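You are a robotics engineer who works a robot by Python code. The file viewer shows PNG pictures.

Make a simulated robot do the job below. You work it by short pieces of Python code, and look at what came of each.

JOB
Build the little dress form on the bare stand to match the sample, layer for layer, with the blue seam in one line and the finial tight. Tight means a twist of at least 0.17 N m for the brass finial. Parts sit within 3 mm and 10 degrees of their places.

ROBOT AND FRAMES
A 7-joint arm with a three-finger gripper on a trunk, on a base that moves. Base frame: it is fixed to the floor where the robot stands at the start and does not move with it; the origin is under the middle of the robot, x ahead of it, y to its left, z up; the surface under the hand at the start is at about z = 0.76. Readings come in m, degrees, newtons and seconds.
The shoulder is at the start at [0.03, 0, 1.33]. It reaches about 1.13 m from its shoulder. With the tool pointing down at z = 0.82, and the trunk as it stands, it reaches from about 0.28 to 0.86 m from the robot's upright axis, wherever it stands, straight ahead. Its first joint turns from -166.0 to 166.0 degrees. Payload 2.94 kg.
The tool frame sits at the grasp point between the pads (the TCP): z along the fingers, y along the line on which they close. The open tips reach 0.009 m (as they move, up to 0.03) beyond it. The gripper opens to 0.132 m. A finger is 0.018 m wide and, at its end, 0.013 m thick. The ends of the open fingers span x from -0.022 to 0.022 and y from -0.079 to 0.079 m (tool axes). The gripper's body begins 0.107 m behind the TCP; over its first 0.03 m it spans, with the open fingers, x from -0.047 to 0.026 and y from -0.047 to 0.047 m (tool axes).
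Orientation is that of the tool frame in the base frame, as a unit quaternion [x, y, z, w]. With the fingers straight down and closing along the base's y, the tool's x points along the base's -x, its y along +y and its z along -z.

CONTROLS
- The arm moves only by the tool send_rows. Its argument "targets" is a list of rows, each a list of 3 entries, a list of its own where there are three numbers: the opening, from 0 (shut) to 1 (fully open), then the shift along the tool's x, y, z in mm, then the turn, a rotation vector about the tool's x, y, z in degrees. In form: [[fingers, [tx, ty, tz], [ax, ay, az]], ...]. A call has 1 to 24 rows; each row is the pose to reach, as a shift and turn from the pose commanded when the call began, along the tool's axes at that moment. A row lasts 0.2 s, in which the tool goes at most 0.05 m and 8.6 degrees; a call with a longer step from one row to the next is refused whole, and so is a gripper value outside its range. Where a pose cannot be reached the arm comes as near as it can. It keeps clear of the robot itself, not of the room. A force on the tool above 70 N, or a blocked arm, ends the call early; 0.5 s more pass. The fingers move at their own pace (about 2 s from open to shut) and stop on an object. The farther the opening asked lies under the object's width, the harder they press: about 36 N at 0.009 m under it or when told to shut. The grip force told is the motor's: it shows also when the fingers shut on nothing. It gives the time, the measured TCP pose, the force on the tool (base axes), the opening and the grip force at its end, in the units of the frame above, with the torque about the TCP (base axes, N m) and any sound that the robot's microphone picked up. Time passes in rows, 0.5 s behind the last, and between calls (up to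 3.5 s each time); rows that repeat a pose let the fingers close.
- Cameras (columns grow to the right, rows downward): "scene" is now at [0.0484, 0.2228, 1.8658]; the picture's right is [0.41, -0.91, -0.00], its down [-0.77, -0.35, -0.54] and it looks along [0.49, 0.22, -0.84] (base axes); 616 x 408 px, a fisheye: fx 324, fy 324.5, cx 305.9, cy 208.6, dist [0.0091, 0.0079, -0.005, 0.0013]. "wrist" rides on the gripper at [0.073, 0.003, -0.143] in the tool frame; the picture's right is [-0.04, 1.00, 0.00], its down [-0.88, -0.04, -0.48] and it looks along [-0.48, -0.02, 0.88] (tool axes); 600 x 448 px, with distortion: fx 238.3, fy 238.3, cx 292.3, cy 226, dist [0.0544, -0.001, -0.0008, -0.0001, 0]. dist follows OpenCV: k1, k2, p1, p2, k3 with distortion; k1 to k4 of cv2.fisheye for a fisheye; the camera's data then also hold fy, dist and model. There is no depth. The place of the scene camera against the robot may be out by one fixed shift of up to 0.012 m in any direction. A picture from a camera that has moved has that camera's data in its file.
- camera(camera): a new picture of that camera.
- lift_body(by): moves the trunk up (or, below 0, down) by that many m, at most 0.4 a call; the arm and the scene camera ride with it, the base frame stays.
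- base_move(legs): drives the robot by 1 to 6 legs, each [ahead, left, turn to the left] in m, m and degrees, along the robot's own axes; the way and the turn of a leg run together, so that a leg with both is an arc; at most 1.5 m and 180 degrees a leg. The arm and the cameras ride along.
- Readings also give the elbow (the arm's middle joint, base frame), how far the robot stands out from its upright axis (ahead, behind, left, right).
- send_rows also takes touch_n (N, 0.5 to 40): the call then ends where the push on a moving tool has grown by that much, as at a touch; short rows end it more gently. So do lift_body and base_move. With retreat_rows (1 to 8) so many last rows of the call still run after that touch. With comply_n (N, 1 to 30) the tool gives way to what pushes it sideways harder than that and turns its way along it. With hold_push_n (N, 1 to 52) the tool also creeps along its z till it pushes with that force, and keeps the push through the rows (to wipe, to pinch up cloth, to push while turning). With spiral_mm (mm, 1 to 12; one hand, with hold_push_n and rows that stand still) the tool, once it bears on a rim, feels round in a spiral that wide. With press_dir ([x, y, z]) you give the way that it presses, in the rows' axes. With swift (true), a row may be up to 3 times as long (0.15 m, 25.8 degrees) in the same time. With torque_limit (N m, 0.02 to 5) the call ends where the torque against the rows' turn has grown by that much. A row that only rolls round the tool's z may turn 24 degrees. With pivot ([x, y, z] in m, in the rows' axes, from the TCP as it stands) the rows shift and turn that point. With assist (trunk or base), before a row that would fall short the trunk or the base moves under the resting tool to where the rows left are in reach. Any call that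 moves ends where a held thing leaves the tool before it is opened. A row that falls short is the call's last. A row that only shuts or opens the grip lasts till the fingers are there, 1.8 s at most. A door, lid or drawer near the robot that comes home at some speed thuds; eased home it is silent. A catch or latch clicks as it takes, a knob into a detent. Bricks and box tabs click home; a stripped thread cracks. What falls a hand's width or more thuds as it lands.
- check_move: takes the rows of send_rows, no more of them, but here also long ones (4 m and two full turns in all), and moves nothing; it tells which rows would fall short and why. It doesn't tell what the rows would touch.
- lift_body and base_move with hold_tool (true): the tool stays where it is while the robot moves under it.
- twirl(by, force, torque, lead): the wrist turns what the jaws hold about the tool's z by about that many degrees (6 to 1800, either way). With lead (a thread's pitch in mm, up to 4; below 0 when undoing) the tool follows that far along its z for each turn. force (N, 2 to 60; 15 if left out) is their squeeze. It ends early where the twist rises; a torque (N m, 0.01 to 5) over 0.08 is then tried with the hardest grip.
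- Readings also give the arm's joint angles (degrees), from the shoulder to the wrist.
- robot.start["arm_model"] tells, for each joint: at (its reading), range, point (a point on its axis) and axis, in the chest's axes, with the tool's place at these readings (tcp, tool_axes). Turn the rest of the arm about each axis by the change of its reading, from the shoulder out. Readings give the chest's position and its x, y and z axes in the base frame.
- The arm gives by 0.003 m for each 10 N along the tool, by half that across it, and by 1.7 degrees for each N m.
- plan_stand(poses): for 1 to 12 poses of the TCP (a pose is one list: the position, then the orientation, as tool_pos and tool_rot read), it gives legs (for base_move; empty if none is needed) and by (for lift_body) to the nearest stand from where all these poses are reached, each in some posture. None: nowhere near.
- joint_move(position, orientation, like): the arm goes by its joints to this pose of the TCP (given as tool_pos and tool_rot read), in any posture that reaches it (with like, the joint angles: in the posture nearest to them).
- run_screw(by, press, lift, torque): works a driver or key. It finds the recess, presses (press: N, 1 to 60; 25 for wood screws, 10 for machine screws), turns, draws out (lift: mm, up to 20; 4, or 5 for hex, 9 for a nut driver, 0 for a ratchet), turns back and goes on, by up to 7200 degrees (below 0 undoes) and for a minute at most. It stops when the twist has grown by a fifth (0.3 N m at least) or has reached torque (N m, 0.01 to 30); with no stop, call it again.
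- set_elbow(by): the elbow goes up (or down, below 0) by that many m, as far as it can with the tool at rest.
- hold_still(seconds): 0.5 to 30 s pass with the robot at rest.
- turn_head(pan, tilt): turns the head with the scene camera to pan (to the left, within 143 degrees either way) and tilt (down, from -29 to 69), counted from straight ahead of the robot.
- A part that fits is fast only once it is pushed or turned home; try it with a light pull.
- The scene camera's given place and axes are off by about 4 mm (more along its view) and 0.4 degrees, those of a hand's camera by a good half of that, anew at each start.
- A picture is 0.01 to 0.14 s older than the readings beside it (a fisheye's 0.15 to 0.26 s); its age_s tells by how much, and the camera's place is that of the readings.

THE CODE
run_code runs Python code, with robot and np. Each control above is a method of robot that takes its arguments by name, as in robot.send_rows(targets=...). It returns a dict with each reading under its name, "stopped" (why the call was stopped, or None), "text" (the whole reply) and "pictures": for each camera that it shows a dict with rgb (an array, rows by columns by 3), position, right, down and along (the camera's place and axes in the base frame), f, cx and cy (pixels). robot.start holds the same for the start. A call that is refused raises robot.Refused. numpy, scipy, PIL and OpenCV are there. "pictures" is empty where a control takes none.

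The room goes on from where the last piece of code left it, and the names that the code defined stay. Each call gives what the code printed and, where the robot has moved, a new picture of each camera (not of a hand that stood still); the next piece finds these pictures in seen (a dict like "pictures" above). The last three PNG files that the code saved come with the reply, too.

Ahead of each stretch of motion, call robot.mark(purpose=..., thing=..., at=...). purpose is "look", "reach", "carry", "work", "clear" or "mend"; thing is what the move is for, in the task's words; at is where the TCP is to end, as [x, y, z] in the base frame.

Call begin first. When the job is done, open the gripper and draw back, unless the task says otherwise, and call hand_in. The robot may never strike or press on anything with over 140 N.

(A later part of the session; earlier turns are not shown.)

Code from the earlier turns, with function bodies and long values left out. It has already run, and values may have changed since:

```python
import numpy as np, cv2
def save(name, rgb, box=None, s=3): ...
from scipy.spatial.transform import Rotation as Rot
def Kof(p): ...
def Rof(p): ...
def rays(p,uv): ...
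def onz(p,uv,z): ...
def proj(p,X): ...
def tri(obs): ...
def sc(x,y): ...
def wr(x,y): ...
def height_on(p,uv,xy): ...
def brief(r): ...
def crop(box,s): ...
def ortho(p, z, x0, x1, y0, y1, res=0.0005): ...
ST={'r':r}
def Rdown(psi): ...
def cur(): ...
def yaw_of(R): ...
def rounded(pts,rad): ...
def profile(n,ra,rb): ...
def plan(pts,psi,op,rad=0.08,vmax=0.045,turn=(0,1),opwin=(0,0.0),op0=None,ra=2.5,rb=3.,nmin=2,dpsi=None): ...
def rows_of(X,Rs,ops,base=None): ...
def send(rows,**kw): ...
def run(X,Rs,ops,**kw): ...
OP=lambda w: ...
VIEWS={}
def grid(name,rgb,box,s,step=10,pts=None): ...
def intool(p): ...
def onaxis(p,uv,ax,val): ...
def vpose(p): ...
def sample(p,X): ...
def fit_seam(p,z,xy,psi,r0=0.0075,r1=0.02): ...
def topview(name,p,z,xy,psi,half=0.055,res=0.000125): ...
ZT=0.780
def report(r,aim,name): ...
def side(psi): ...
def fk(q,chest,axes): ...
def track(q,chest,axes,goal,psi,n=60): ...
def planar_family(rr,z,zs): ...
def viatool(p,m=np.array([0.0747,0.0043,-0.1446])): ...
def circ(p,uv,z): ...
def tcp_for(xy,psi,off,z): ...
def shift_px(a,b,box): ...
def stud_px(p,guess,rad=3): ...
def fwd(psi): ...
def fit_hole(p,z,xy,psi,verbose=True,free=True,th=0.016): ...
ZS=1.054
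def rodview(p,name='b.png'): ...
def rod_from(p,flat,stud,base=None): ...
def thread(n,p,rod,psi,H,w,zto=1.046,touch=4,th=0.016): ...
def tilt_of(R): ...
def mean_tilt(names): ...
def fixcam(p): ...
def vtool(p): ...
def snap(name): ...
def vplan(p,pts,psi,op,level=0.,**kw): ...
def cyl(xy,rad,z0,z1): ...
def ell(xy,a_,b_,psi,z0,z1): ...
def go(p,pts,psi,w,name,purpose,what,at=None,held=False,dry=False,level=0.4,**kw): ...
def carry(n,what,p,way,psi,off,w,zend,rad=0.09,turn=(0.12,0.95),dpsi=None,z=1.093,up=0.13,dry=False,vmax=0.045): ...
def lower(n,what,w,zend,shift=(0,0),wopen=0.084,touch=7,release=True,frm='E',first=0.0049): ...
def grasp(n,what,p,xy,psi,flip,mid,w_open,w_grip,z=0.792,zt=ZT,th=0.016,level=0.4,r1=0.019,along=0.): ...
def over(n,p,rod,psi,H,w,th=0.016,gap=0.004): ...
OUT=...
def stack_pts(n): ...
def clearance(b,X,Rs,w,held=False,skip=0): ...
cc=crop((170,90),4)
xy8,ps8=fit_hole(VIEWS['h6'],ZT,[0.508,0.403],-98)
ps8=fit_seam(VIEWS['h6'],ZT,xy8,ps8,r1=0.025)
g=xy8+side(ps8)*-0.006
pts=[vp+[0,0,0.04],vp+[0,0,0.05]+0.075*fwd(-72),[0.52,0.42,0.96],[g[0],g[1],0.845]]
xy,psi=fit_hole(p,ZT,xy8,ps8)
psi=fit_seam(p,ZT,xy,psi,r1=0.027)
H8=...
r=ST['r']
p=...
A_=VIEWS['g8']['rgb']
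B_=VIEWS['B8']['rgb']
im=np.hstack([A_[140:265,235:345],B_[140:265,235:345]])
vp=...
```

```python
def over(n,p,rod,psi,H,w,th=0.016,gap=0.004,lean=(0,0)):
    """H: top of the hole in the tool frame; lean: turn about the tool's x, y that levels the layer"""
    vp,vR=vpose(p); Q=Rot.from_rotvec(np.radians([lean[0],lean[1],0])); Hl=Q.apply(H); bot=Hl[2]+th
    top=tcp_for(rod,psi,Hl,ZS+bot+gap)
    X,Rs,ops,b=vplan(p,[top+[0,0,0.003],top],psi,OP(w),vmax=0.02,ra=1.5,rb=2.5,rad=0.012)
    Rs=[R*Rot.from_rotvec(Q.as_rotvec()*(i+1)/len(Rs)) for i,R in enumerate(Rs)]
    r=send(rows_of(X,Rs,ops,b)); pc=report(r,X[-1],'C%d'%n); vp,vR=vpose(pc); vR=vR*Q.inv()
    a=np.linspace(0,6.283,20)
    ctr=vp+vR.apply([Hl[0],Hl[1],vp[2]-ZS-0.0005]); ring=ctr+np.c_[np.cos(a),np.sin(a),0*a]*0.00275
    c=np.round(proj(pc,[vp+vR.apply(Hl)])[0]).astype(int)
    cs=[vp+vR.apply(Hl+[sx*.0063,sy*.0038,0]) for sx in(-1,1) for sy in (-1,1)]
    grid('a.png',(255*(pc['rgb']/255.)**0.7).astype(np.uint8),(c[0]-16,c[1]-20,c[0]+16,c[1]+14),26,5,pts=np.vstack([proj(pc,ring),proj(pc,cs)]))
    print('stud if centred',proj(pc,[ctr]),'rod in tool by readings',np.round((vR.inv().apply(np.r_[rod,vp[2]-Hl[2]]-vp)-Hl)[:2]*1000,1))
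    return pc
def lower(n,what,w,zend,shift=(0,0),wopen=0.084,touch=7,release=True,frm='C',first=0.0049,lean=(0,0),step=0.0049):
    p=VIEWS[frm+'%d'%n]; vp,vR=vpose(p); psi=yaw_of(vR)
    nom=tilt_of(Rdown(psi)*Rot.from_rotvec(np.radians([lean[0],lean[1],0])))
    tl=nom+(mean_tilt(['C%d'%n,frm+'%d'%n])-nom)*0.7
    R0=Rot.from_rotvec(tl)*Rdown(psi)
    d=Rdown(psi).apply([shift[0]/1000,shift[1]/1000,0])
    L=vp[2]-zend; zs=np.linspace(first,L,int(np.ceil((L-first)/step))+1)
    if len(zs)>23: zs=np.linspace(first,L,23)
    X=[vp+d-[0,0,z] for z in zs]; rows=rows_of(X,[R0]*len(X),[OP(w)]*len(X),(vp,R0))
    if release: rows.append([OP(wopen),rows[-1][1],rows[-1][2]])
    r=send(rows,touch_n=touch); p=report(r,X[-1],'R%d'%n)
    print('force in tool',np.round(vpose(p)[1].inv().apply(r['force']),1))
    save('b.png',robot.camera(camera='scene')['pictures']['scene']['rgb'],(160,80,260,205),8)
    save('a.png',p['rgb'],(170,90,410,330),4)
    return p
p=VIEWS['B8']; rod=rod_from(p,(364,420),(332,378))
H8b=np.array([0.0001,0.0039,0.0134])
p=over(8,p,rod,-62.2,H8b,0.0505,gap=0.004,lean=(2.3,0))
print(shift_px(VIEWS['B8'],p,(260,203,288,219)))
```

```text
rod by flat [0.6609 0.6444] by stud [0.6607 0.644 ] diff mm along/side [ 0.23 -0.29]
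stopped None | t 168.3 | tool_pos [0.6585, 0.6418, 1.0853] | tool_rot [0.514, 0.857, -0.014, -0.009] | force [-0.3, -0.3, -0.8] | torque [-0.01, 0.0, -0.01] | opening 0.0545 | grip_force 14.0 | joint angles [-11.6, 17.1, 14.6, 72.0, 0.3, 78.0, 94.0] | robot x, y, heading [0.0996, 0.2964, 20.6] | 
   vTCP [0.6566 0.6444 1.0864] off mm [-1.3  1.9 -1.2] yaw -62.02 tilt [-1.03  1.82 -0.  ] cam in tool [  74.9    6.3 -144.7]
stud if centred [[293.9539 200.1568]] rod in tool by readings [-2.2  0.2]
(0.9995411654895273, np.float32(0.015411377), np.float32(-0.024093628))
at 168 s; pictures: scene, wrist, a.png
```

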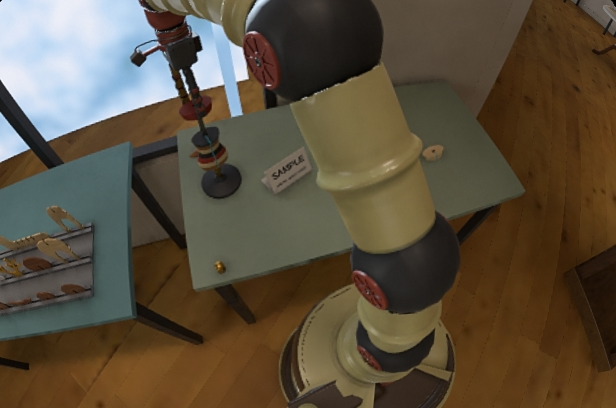

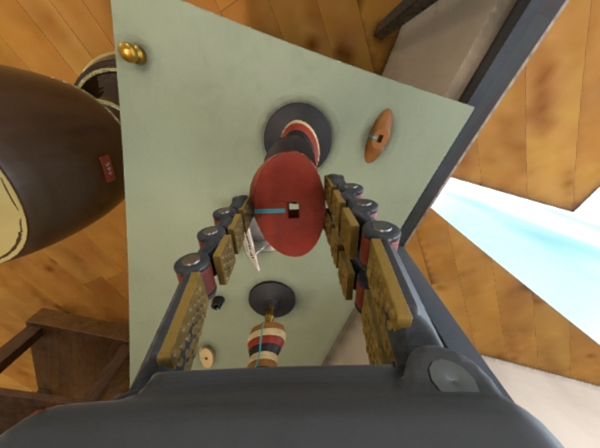

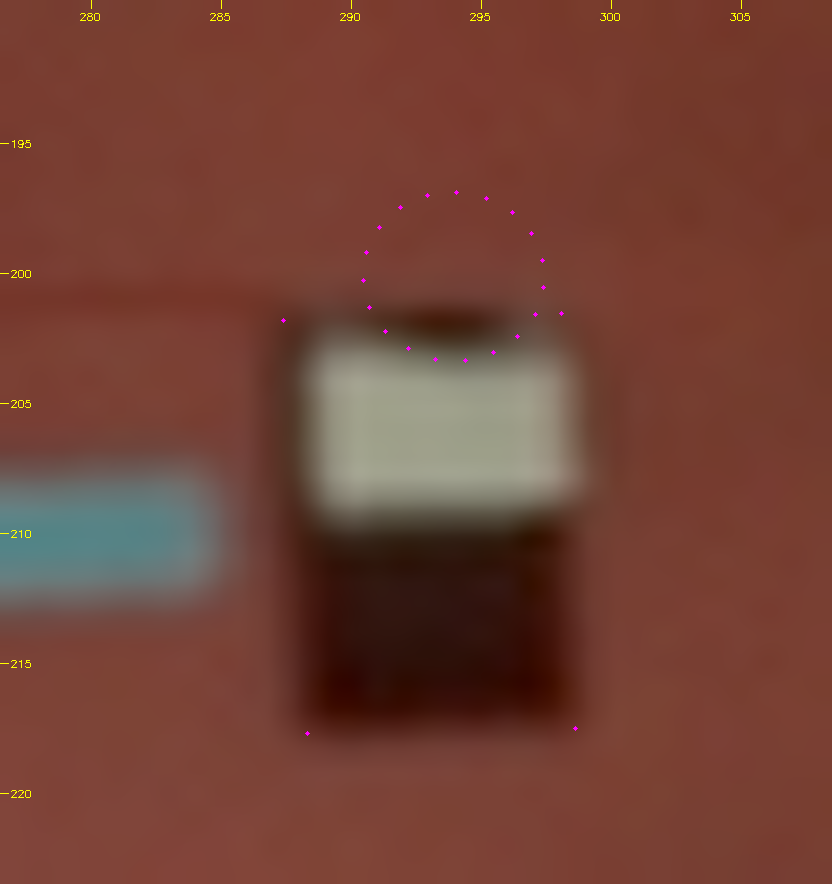

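```python
p=lower(8,'layer 8',0.0505,1.0025,shift=(-1.2,0.0),wopen=0.082,first=0.001,touch=6,lean=(2.3,0)); NST=8
xy9,ps9=fit_hole(VIEWS['h4'],ZT,[0.688,-0.041],-73); ps9=fit_seam(VIEWS['h4'],ZT,xy9,ps9,r1=0.018)
topview('c.png',VIEWS['h4'],ZT,xy9,ps9)
```

```text
stopped None | t 172.9 | tool_pos [0.6593, 0.6394, 1.0026] | tool_rot [0.514, 0.857, -0.015, -0.011] | force [-0.6, -0.1, -0.3] | torque [-0.03, 0.0, 0.02] | opening 0.0815 | grip_force 0.1 | joint angles [-11.4, 17.6, 19.3, 76.6, 0.4, 68.4, 93.7] | robot x, y, heading [0.0996, 0.2964, 20.6] | 
   vTCP [0.6578 0.6396 1.0035] off mm [ 0.6 -3.8  1. ] yaw -61.96 tilt [-0.93  1.93  0.  ] cam in tool [  72.5    5.1 -144.5]
force in tool [ 0.2 -0.6  0.3]
hole [ 0.6872 -0.0411] psi -71.2 size 12.6 x 7.6 rms 5.2
seam psi -69.7 (through the hole -70.3), passes hole by -0.12 mm
at 173 s; pictures: scene, wrist, b.png, a.png, c.png
```

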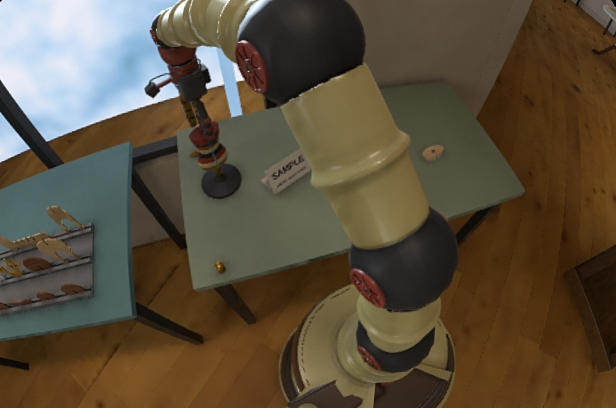

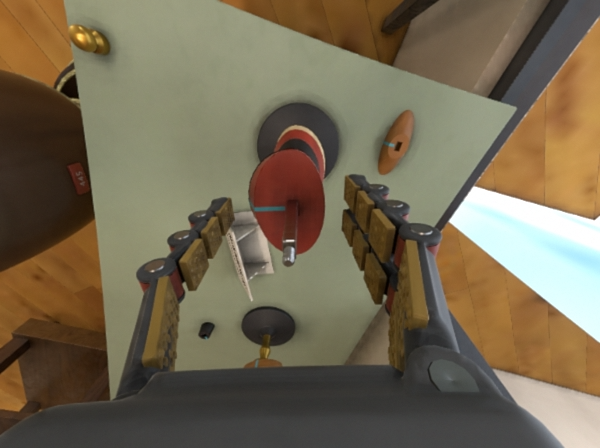

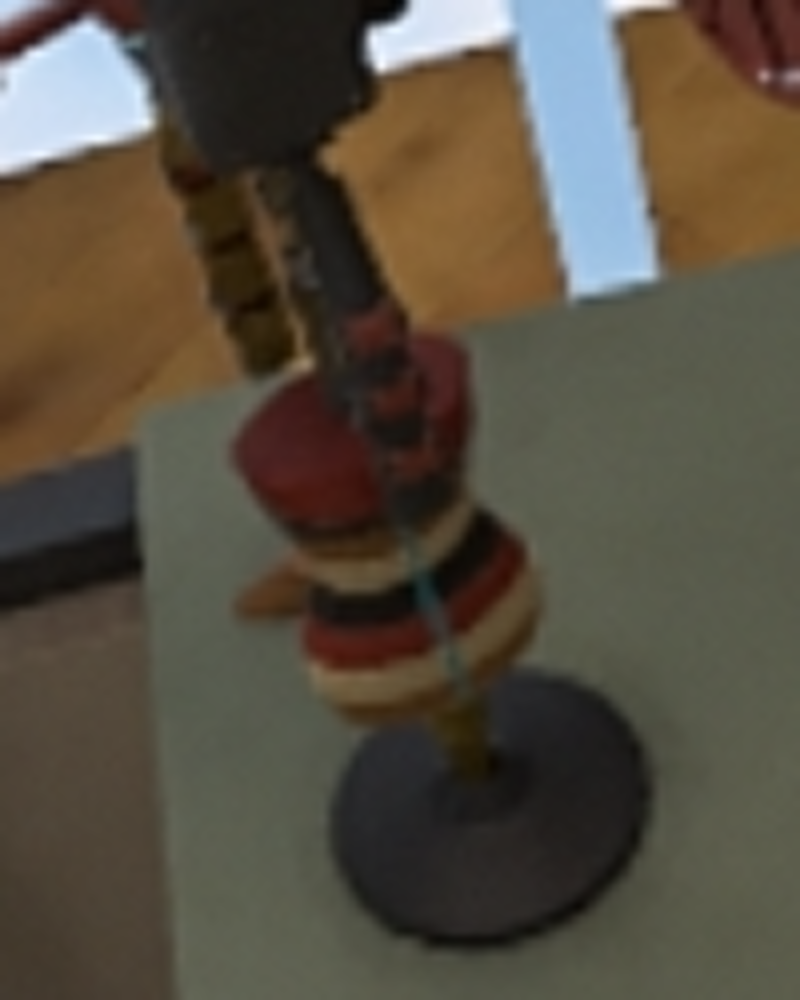

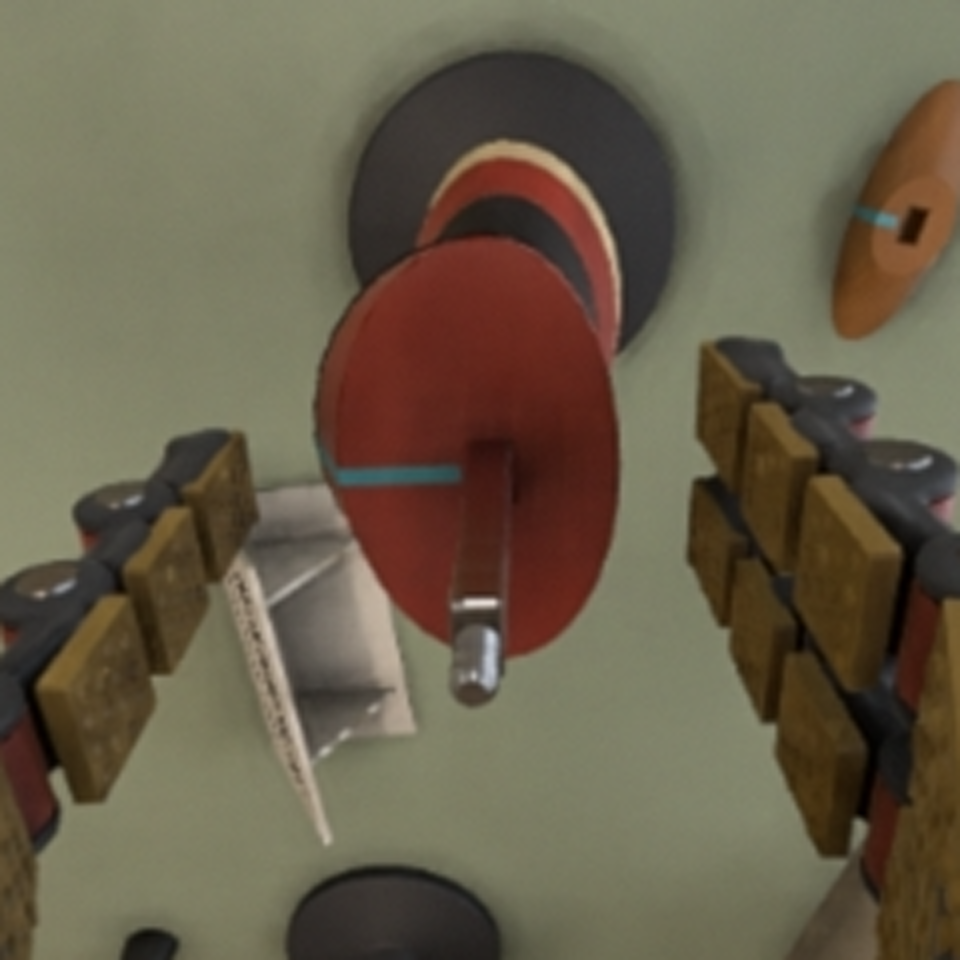

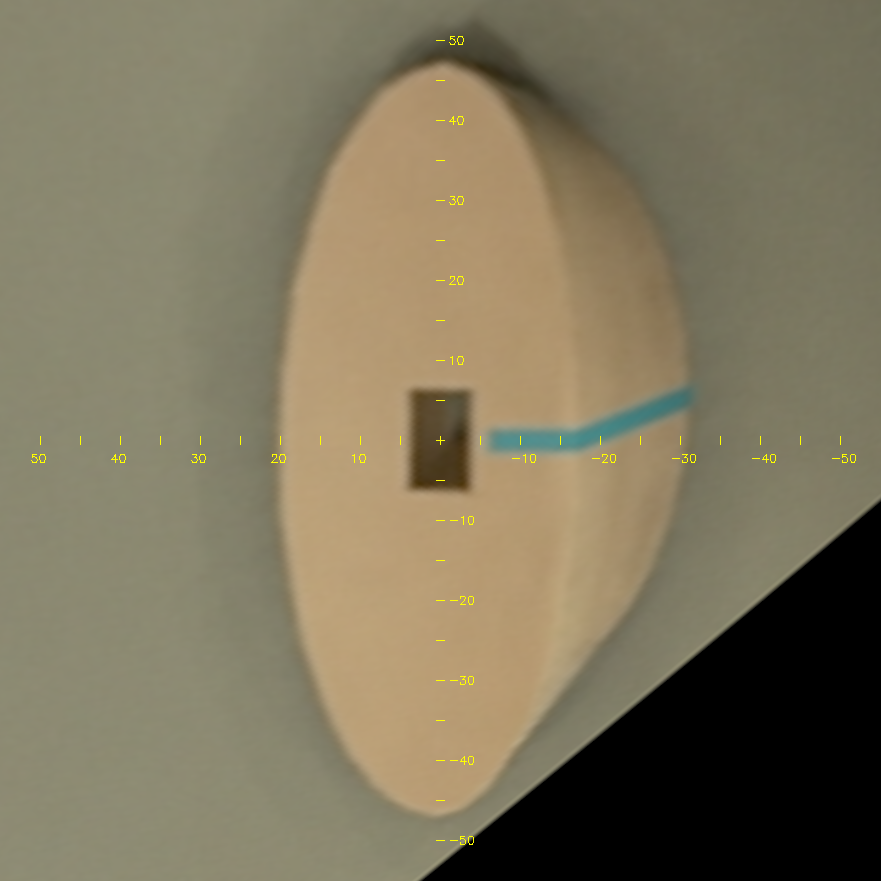

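```python
OUT[8]=(0.041,0.029,0.023);OUT[9]=(0.047,0.017,0.020)
p=VIEWS['R8']; vp,vR=vpose(p); g=xy9
pts=[vp+[0,0,0.045],vp+[0,0,0.055]+0.075*fwd(-70),[0.575,0.27,1.0],[0.68,-0.02,0.92],[g[0],g[1],0.84]]
p=go(p,pts,19.5,0.114,'h9','reach','layer 9, the wide cream piece',at=[g[0],g[1],0.787],rad=[0.025,0.04,0.16,0.07],turn=(0.16,0.97),ra=3.5,rb=3,vmax=0.046,level=1.0)
xy,psi=fit_hole(p,ZT,xy9,-70.5); psi=fit_seam(p,ZT,xy,psi,r1=0.016)
topview('a.png',p,ZT,xy,psi)
```

```text
21 every row is in reach {'rod': (0.042, 3), 'stack': (0.029, 1), 'sample': (0.067, 13), 'sign': (0.139, 10), 'finial': (0.274, 1), 'foot': (0.207, 1)}
stopped None | t 178.2 | tool_pos [0.6869, -0.0423, 0.8395] | tool_rot [-0.167, 0.986, 0.0, 0.001] | force [0.5, 0.5, 0.8] | torque [-0.01, 0.01, 0.02] | opening 0.1136 | grip_force 0.0 | joint angles [52.5, 26.9, 26.1, 75.3, 0.3, 51.5, -51.4] | robot x, y, heading [0.0996, 0.2964, 20.6] | 
   vTCP [ 0.6862 -0.041   0.8407] off mm [-1.   0.2  0.7] yaw 19.12 tilt [ 0.11 -0.11  0.  ] cam in tool [  71.7    7.6 -145. ]
hole [ 0.6871 -0.0411] psi -71.3 size 12.5 x 7.7 rms 2.9
seam psi -71.0 (through the hole -69.6), passes hole by 0.31 mm
at 178 s; pictures: scene, wrist, a.png
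```

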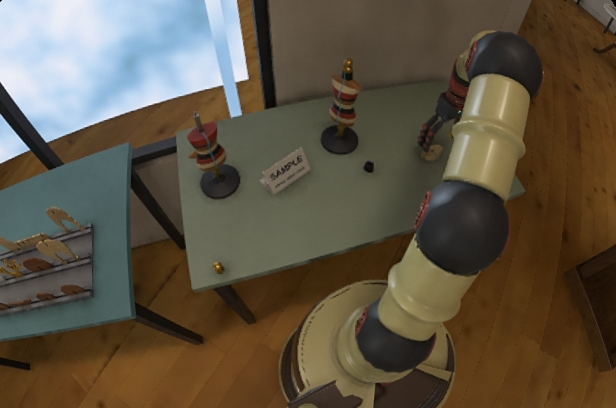

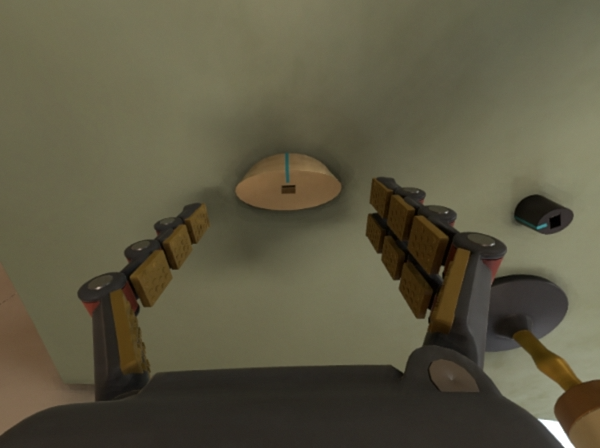

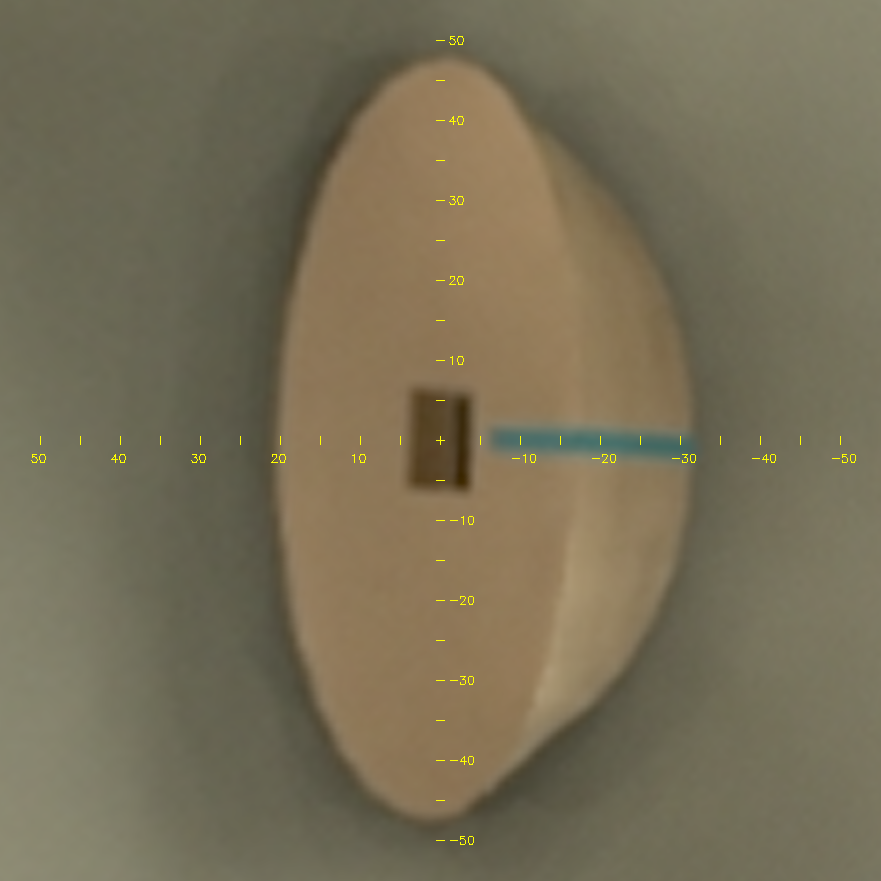

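```python
psi=-70.7; g=xy; z=0.788; vp,_=vpose(p)
X,Rs,ops,b=vplan(p,[[g[0],g[1],(vp[2]*2+z)/3],[g[0],g[1],z]],psi+90,OP(0.114),level=0.3,vmax=0.014,rad=0.015,turn=(0,0.6),ra=2,rb=3)
rows=rows_of(X,Rs,ops,b); rows.append([OP(0.087),rows[-1][1],rows[-1][2]])
r=send(rows); p=report(r,X[-1],'g9'); vp,vR=vpose(p)
zt2=ZT+(vp[2]-z)*0.4
hx,hp=fit_hole(p,zt2,xy,psi); hp2=fit_seam(p,zt2,hx,hp,r1=0.016)
H9=vR.inv().apply(np.r_[hx,zt2]-vp); print(H9,hp-yaw_of(vR),hp2-yaw_of(vR))
save('a.png',p['rgb'],(170,130,410,290),5)
topview('b.png',p,zt2,hx,yaw_of(vR)-90)
```

```text
stopped None | t 180.9 | tool_pos [0.6885, -0.0408, 0.7856] | tool_rot [-0.171, 0.985, 0.001, 0.0] | force [-0.3, -0.5, 1.2] | torque [-0.04, -0.01, -0.02] | opening 0.092 | grip_force 14.3 | joint angles [52.4, 30.2, 28.1, 74.7, 0.3, 46.9, -51.8] | robot x, y, heading [0.0996, 0.2964, 20.6] | 
   vTCP [ 0.6862 -0.0393  0.7861] off mm [-0.9  1.9 -1.9] yaw 19.75 tilt [ 0.21 -0.17  0.  ] cam in tool [  73.6    8.3 -144. ]
hole [ 0.6866 -0.0389] psi -70.5 size 13.0 x 7.6 rms 2.9
seam psi -71.0 (through the hole -70.6), passes hole by 0.09 mm
[-0.0005  0.0001  0.0069] -90.28380586189898 -90.3642552086923
at 181 s; pictures: scene, wrist, a.png, b.png
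```

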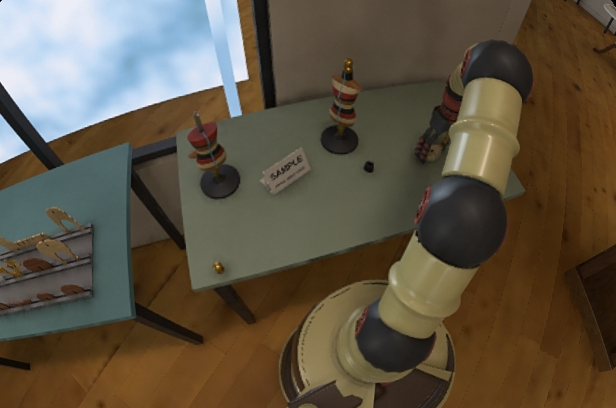

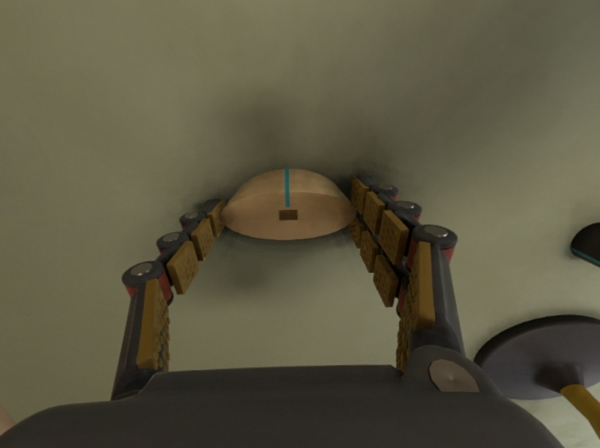

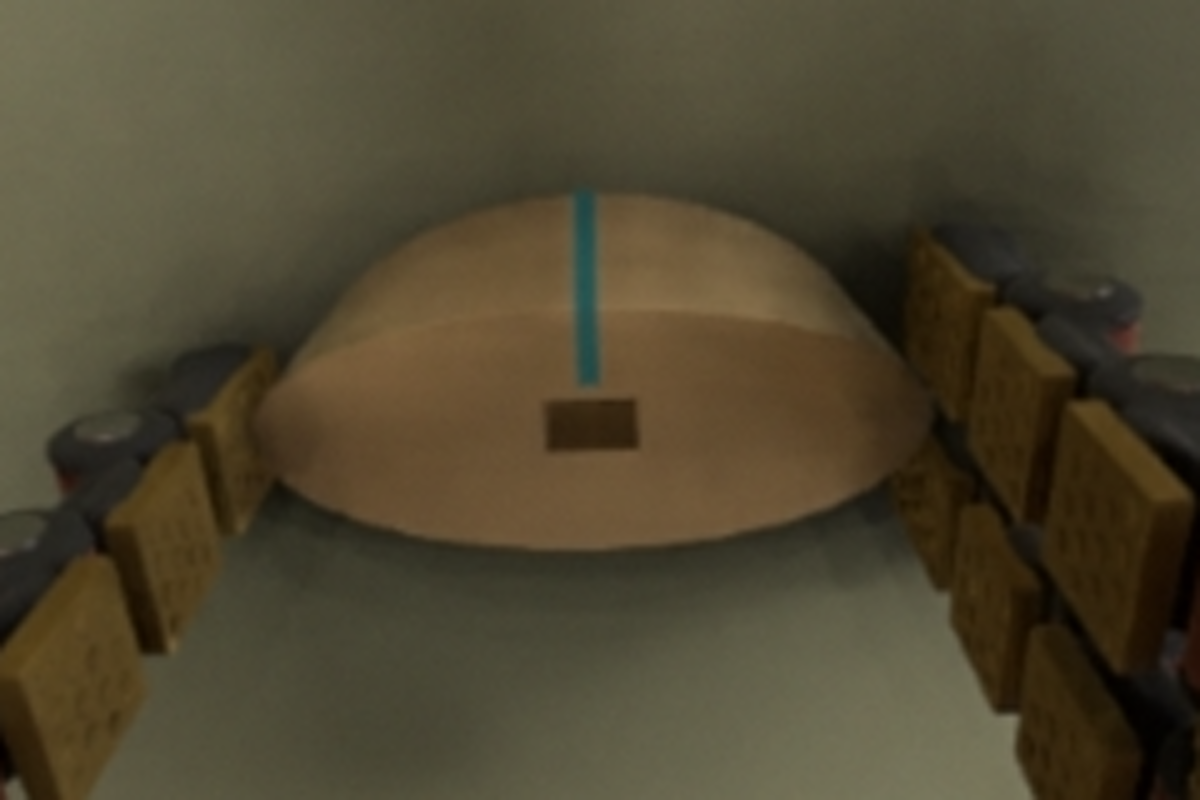

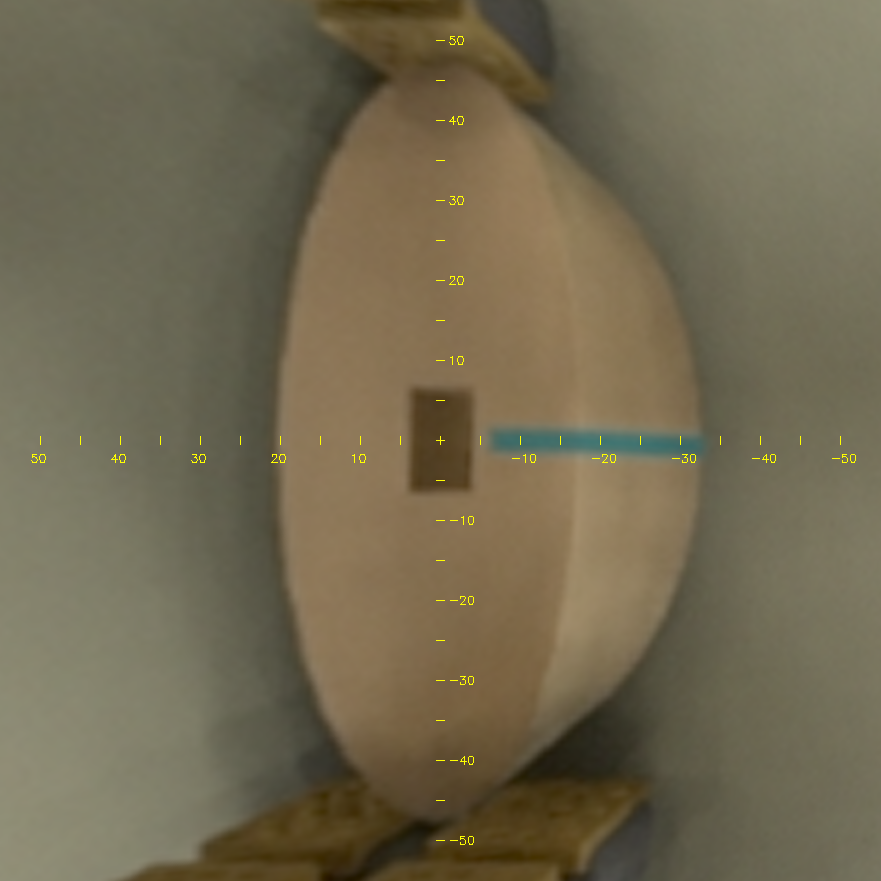

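```python
p=carry(9,'layer 9, the wide cream piece',VIEWS['g9'],[[0.585,0.25,1.088]],28.2,(0.038,0.028),0.087,1.011,rad=[0.08,0.17],up=0.11,z=1.089,vmax=0.045)
def shift_g(a,b,box):
    x0,y0,x1,y1=box
    A=a['rgb'].astype(np.float32).mean(2);B=b['rgb'].astype(np.float32).mean(2)
    M=np.eye(2,3,dtype=np.float32);M[0,2]=x0;M[1,2]=y0
    cc,M=cv2.findTransformECC(A[y0:y1,x0:x1],B,M,cv2.MOTION_TRANSLATION,(3,100,1e-6),None,1); return cc,M[0,2]-x0,M[1,2]-y0
im=np.hstack([VIEWS['g9']['rgb'][160:245,255:325],p['rgb'][160:245,255:325]]); save('c.png',(255*(im/255.)**0.7).astype(np.uint8),None,9)
print(shift_g(VIEWS['g9'],p,(274,205,302,224)))
```

```text
23 every row is in reach {'rod': (0.007, 22), 'stack': (0.073, 22), 'sample': (0.054, 12), 'sign': (0.21, 11), 'finial': (0.353, 19), 'foot': (0.281, 22)}
Traceback (most recent call last):
  File "code65", line 1, in <module>
    p=carry(9,'layer 9, the wide cream piece',VIEWS['g9'],[[0.585,0.25,1.088]],28.2,(0.038,0.028),0.087,1.011,rad=[0.08,0.17],up=0.11,z=1.089,vmax=0.045)
  File "code36", line 8, in carry
    assert len(rows)<=24 and 'every row' in chk and min(v[0] for v in cl.values())>0.007
           ^^^^^^^^^^^^^^^^^^^^^^^^^^^^^^^^^^^^^^^^^^^^^^^^^^^^^^^^^^^^^^^^^^^^^^^^^^^^^
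AssertionError
at 181 s; pictures: scene, wrist
```

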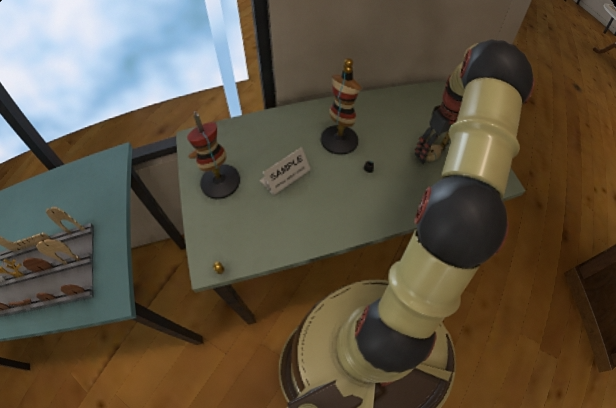

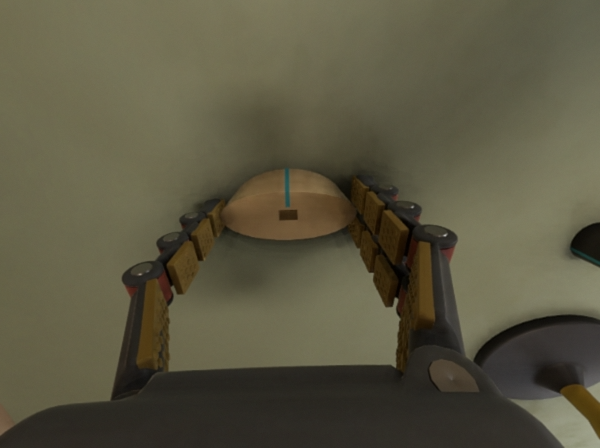

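```python
p=carry(9,'layer 9, the wide cream piece',VIEWS['g9'],[[0.585,0.25,1.092]],28.2,(0.038,0.028),0.087,1.011,rad=[0.08,0.17],up=0.11,z=1.092,vmax=0.045)
def shift_g(a,b,box):
    x0,y0,x1,y1=box
    A=a['rgb'].astype(np.float32).mean(2);B=b['rgb'].astype(np.float32).mean(2)
    M=np.eye(2,3,dtype=np.float32);M[0,2]=x0;M[1,2]=y0
    cc,M=cv2.findTransformECC(A[y0:y1,x0:x1],B,M,cv2.MOTION_TRANSLATION,(3,100,1e-6),None,1); return cc,M[0,2]-x0,M[1,2]-y0
im=np.hstack([VIEWS['g9']['rgb'][160:245,255:325],p['rgb'][160:245,255:325]]); save('c.png',(255*(im/255.)**0.7).astype(np.uint8),None,9)
print(shift_g(VIEWS['g9'],p,(274,205,302,224)))
```

```text
23 every row is in reach {'rod': (0.01, 22), 'stack': (0.076, 22), 'sample': (0.056, 12), 'sign': (0.213, 11), 'finial': (0.355, 18), 'foot': (0.284, 22)}
stopped None | t 186.6 | tool_pos [0.712, 0.6335, 1.0891] | tool_rot [-0.241, 0.97, 0.0, 0.0] | force [-0.3, -0.4, -0.5] | torque [0.03, -0.02, 0.03] | opening 0.092 | grip_force 14.1 | joint angles [-8.7, 22.2, 13.3, 65.3, 0.0, 78.9, 1.3] | robot x, y, heading [0.0996, 0.2964, 20.6] | 
   vTCP [0.7085 0.6345 1.0894] off mm [ 1.8 -1.8 -2.6] yaw 27.91 tilt [ 0.01 -0.14 -0.  ] cam in tool [  74.3    8.9 -143.9]
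(0.9808390536463312, np.float32(0.15579224), np.float32(0.19665527))
at 187 s; pictures: scene, wrist, b.png, a.png, c.png
```

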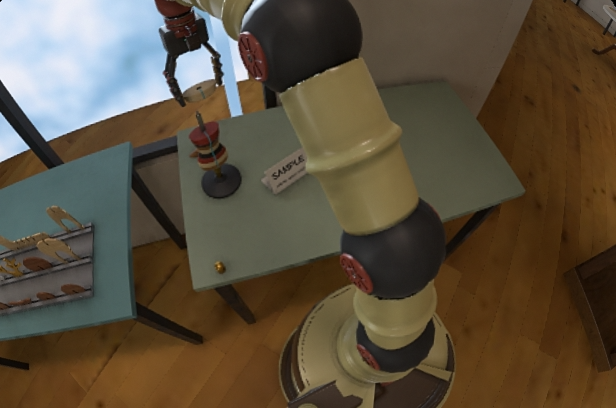

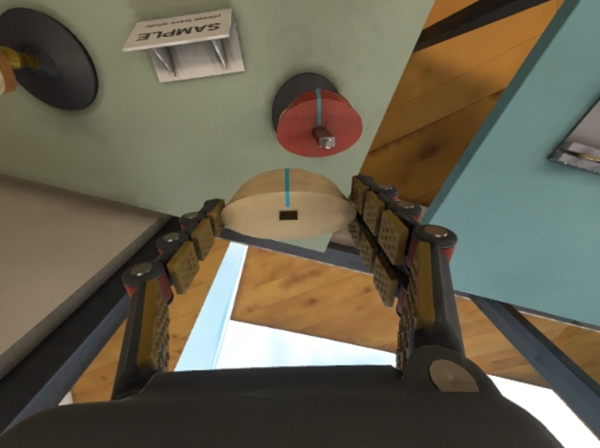

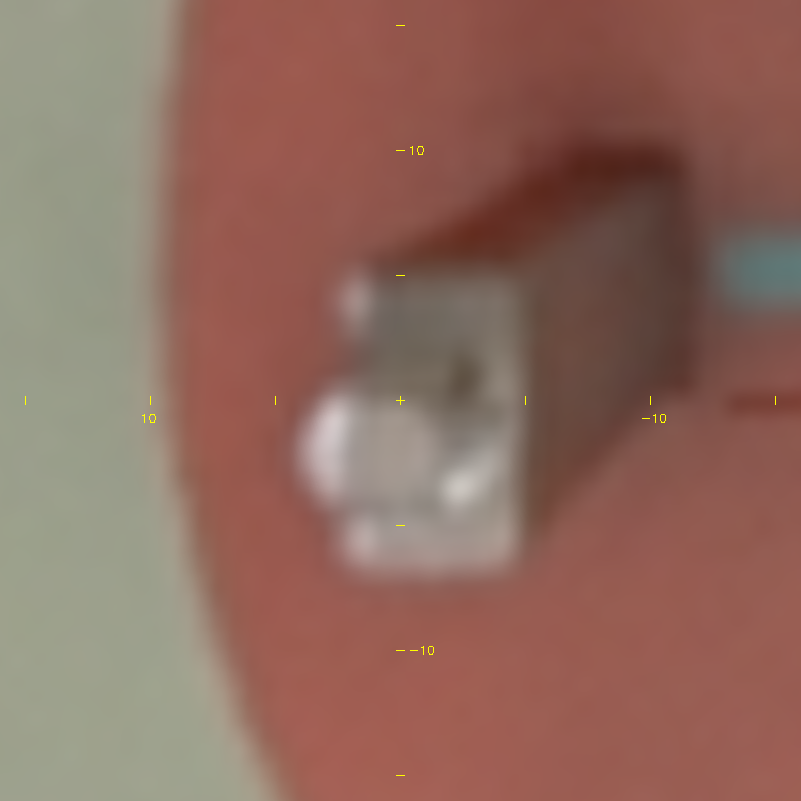

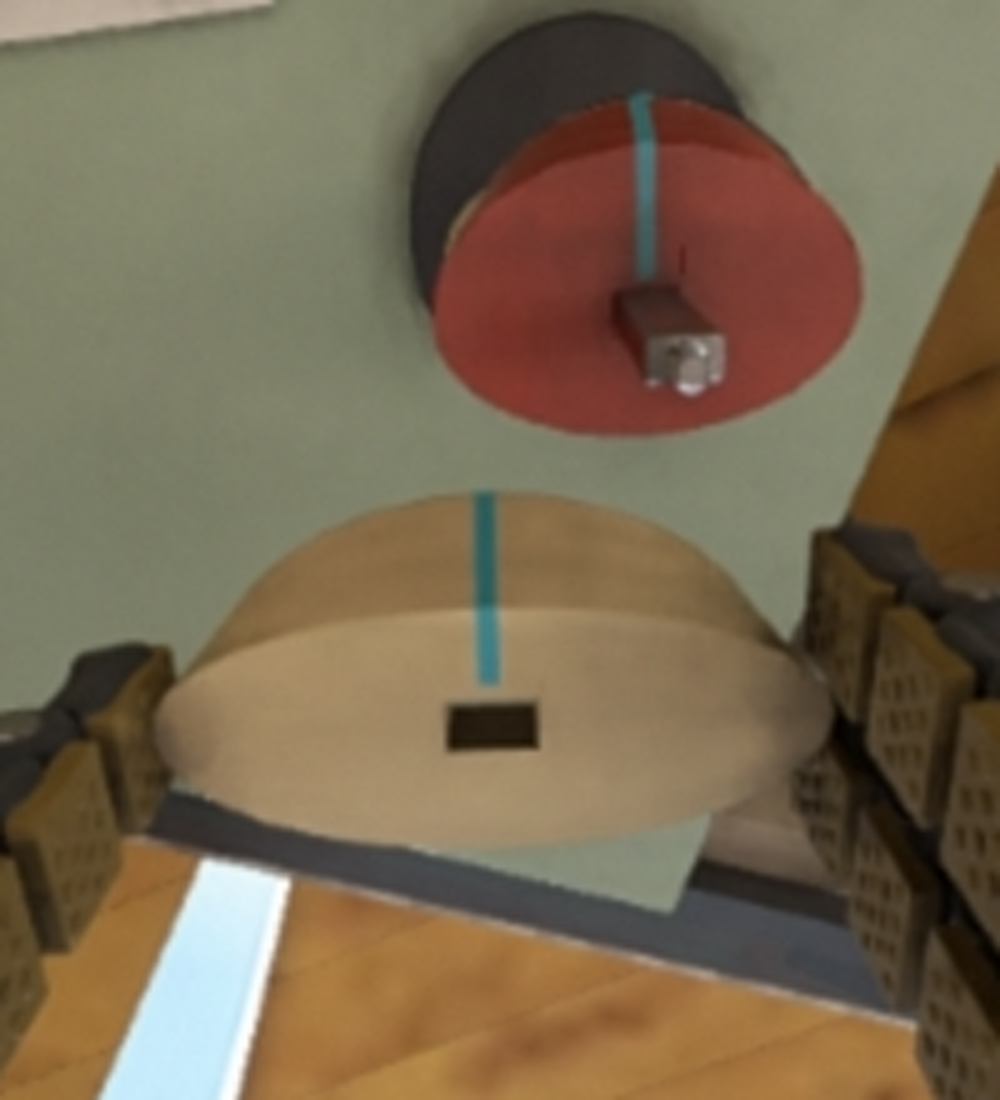

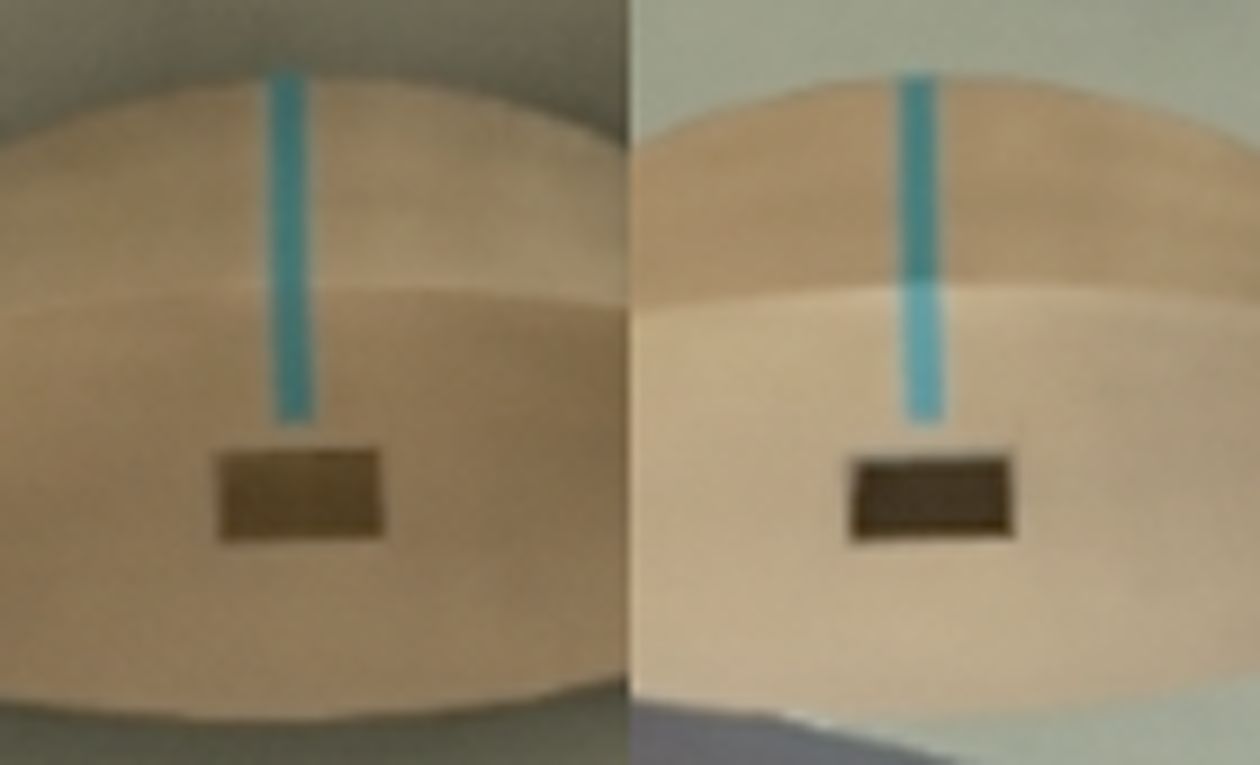

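```python
rod=rod_from(p,(434,423),(389,452))
p=thread(9,p,rod,28.0,H9+[0.0002,0,0],0.087,touch=4)
```

```text
rod by flat [0.6584 0.6432] by stud [0.6583 0.6426] diff mm along/side [ 0.47 -0.29]
stopped None | t 188.0 | tool_pos [0.6614, 0.6412, 1.083] | tool_rot [-0.241, 0.97, -0.001, 0.001] | force [0.5, 0.4, 0.3] | torque [0.01, 0.01, -0.03] | opening 0.092 | grip_force 14.2 | joint angles [-11.7, 15.6, 16.0, 72.8, 0.0, 75.4, 4.2] | robot x, y, heading [0.0996, 0.2964, 20.6] | 
   vTCP [0.6585 0.6434 1.0843] off mm [0.4 0.7 2.4] yaw 27.88 tilt [-0.08 -0.21 -0.  ] cam in tool [  73.1    9.6 -145. ]
stopped stopped in row 8: the force on the tool changed by as much as was asked; the commanded pose now lies on the row's line, as far along as the tool got | t 190.1 | tool_pos [0.6616, 0.6435, 1.0611] | tool_rot [-0.241, 0.97, -0.001, 0.001] | force [1.5, -0.9, 2.1] | torque [-0.04, -0.05, -0.03] | opening 0.092 | grip_force 14.7 | joint angles [-11.8, 15.6, 17.3, 74.2, -0.1, 72.6, 4.4] | robot x, y, heading [0.0996, 0.2964, 20.6] | 
   vTCP [0.6602 0.6437 1.0613] off mm [ 2.1  1.1 20.4] yaw 27.95 tilt [-0.18 -0.32 -0.  ] cam in tool [  72.8    7.4 -143.8]
    ["stopped in row 8: the force on the tool changed by as much as was asked; the commanded pose now lies on the row's line, as far along as the tool got"]
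force in tool [-0.9 -1.5 -2.1]
at 190 s; pictures: scene, wrist, a.png
```

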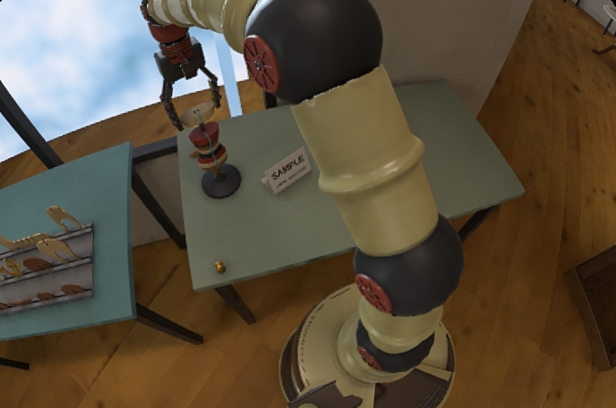

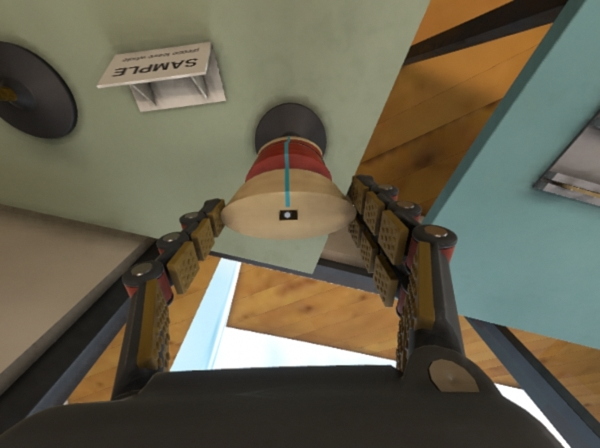

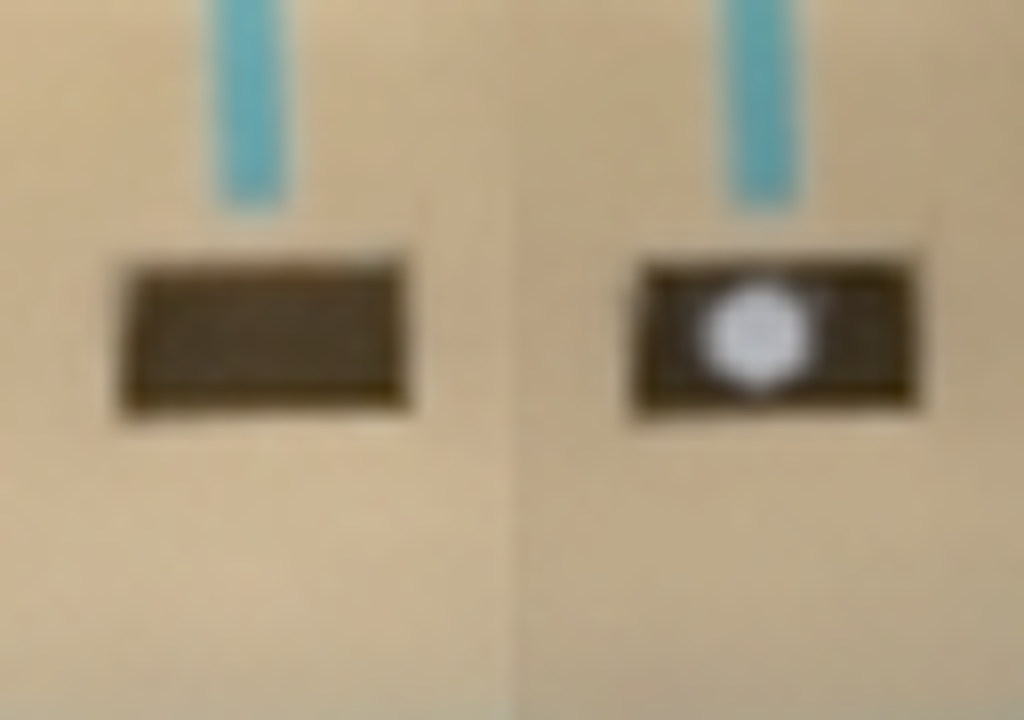

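```python
p=lower(9,'layer 9',0.087,1.0115,shift=(-0.4,-1.1),wopen=0.112,frm='E',first=0.0,touch=6,step=0.004); NST=9
xy10,ps10=fit_hole(VIEWS['R7'],ZT,[0.795,0.71],-82); ps10=fit_seam(VIEWS['R7'],ZT,xy10,ps10,r0=0.007,r1=0.013)
topview('c.png',VIEWS['R7'],ZT,xy10,ps10)
```

```text
stopped None | t 194.1 | tool_pos [0.6611, 0.6418, 1.0101] | tool_rot [-0.241, 0.97, 0.0, -0.001] | force [0.2, -0.7, 0.1] | torque [0.03, 0.01, 0.0] | opening 0.1115 | grip_force 0.0 | joint angles [-11.6, 15.9, 20.1, 76.9, 0.0, 66.9, 4.1] | robot x, y, heading [0.0996, 0.2964, 20.6] | 
   vTCP [0.6591 0.6441 1.01  ] off mm [-2.   1.2 -1.5] yaw 27.92 tilt [-0.08 -0.09 -0.  ] cam in tool [  72.5    9.5 -143.4]
force in tool [ 0.2 -0.7 -0.1]
hole [0.7904 0.711 ] psi -76.9 size 14.4 x -14.0 rms 2.2
seam psi -83.1 (through the hole -79.4), passes hole by 0.65 mm
at 194 s; pictures: scene, wrist, b.png, a.png, c.png
```

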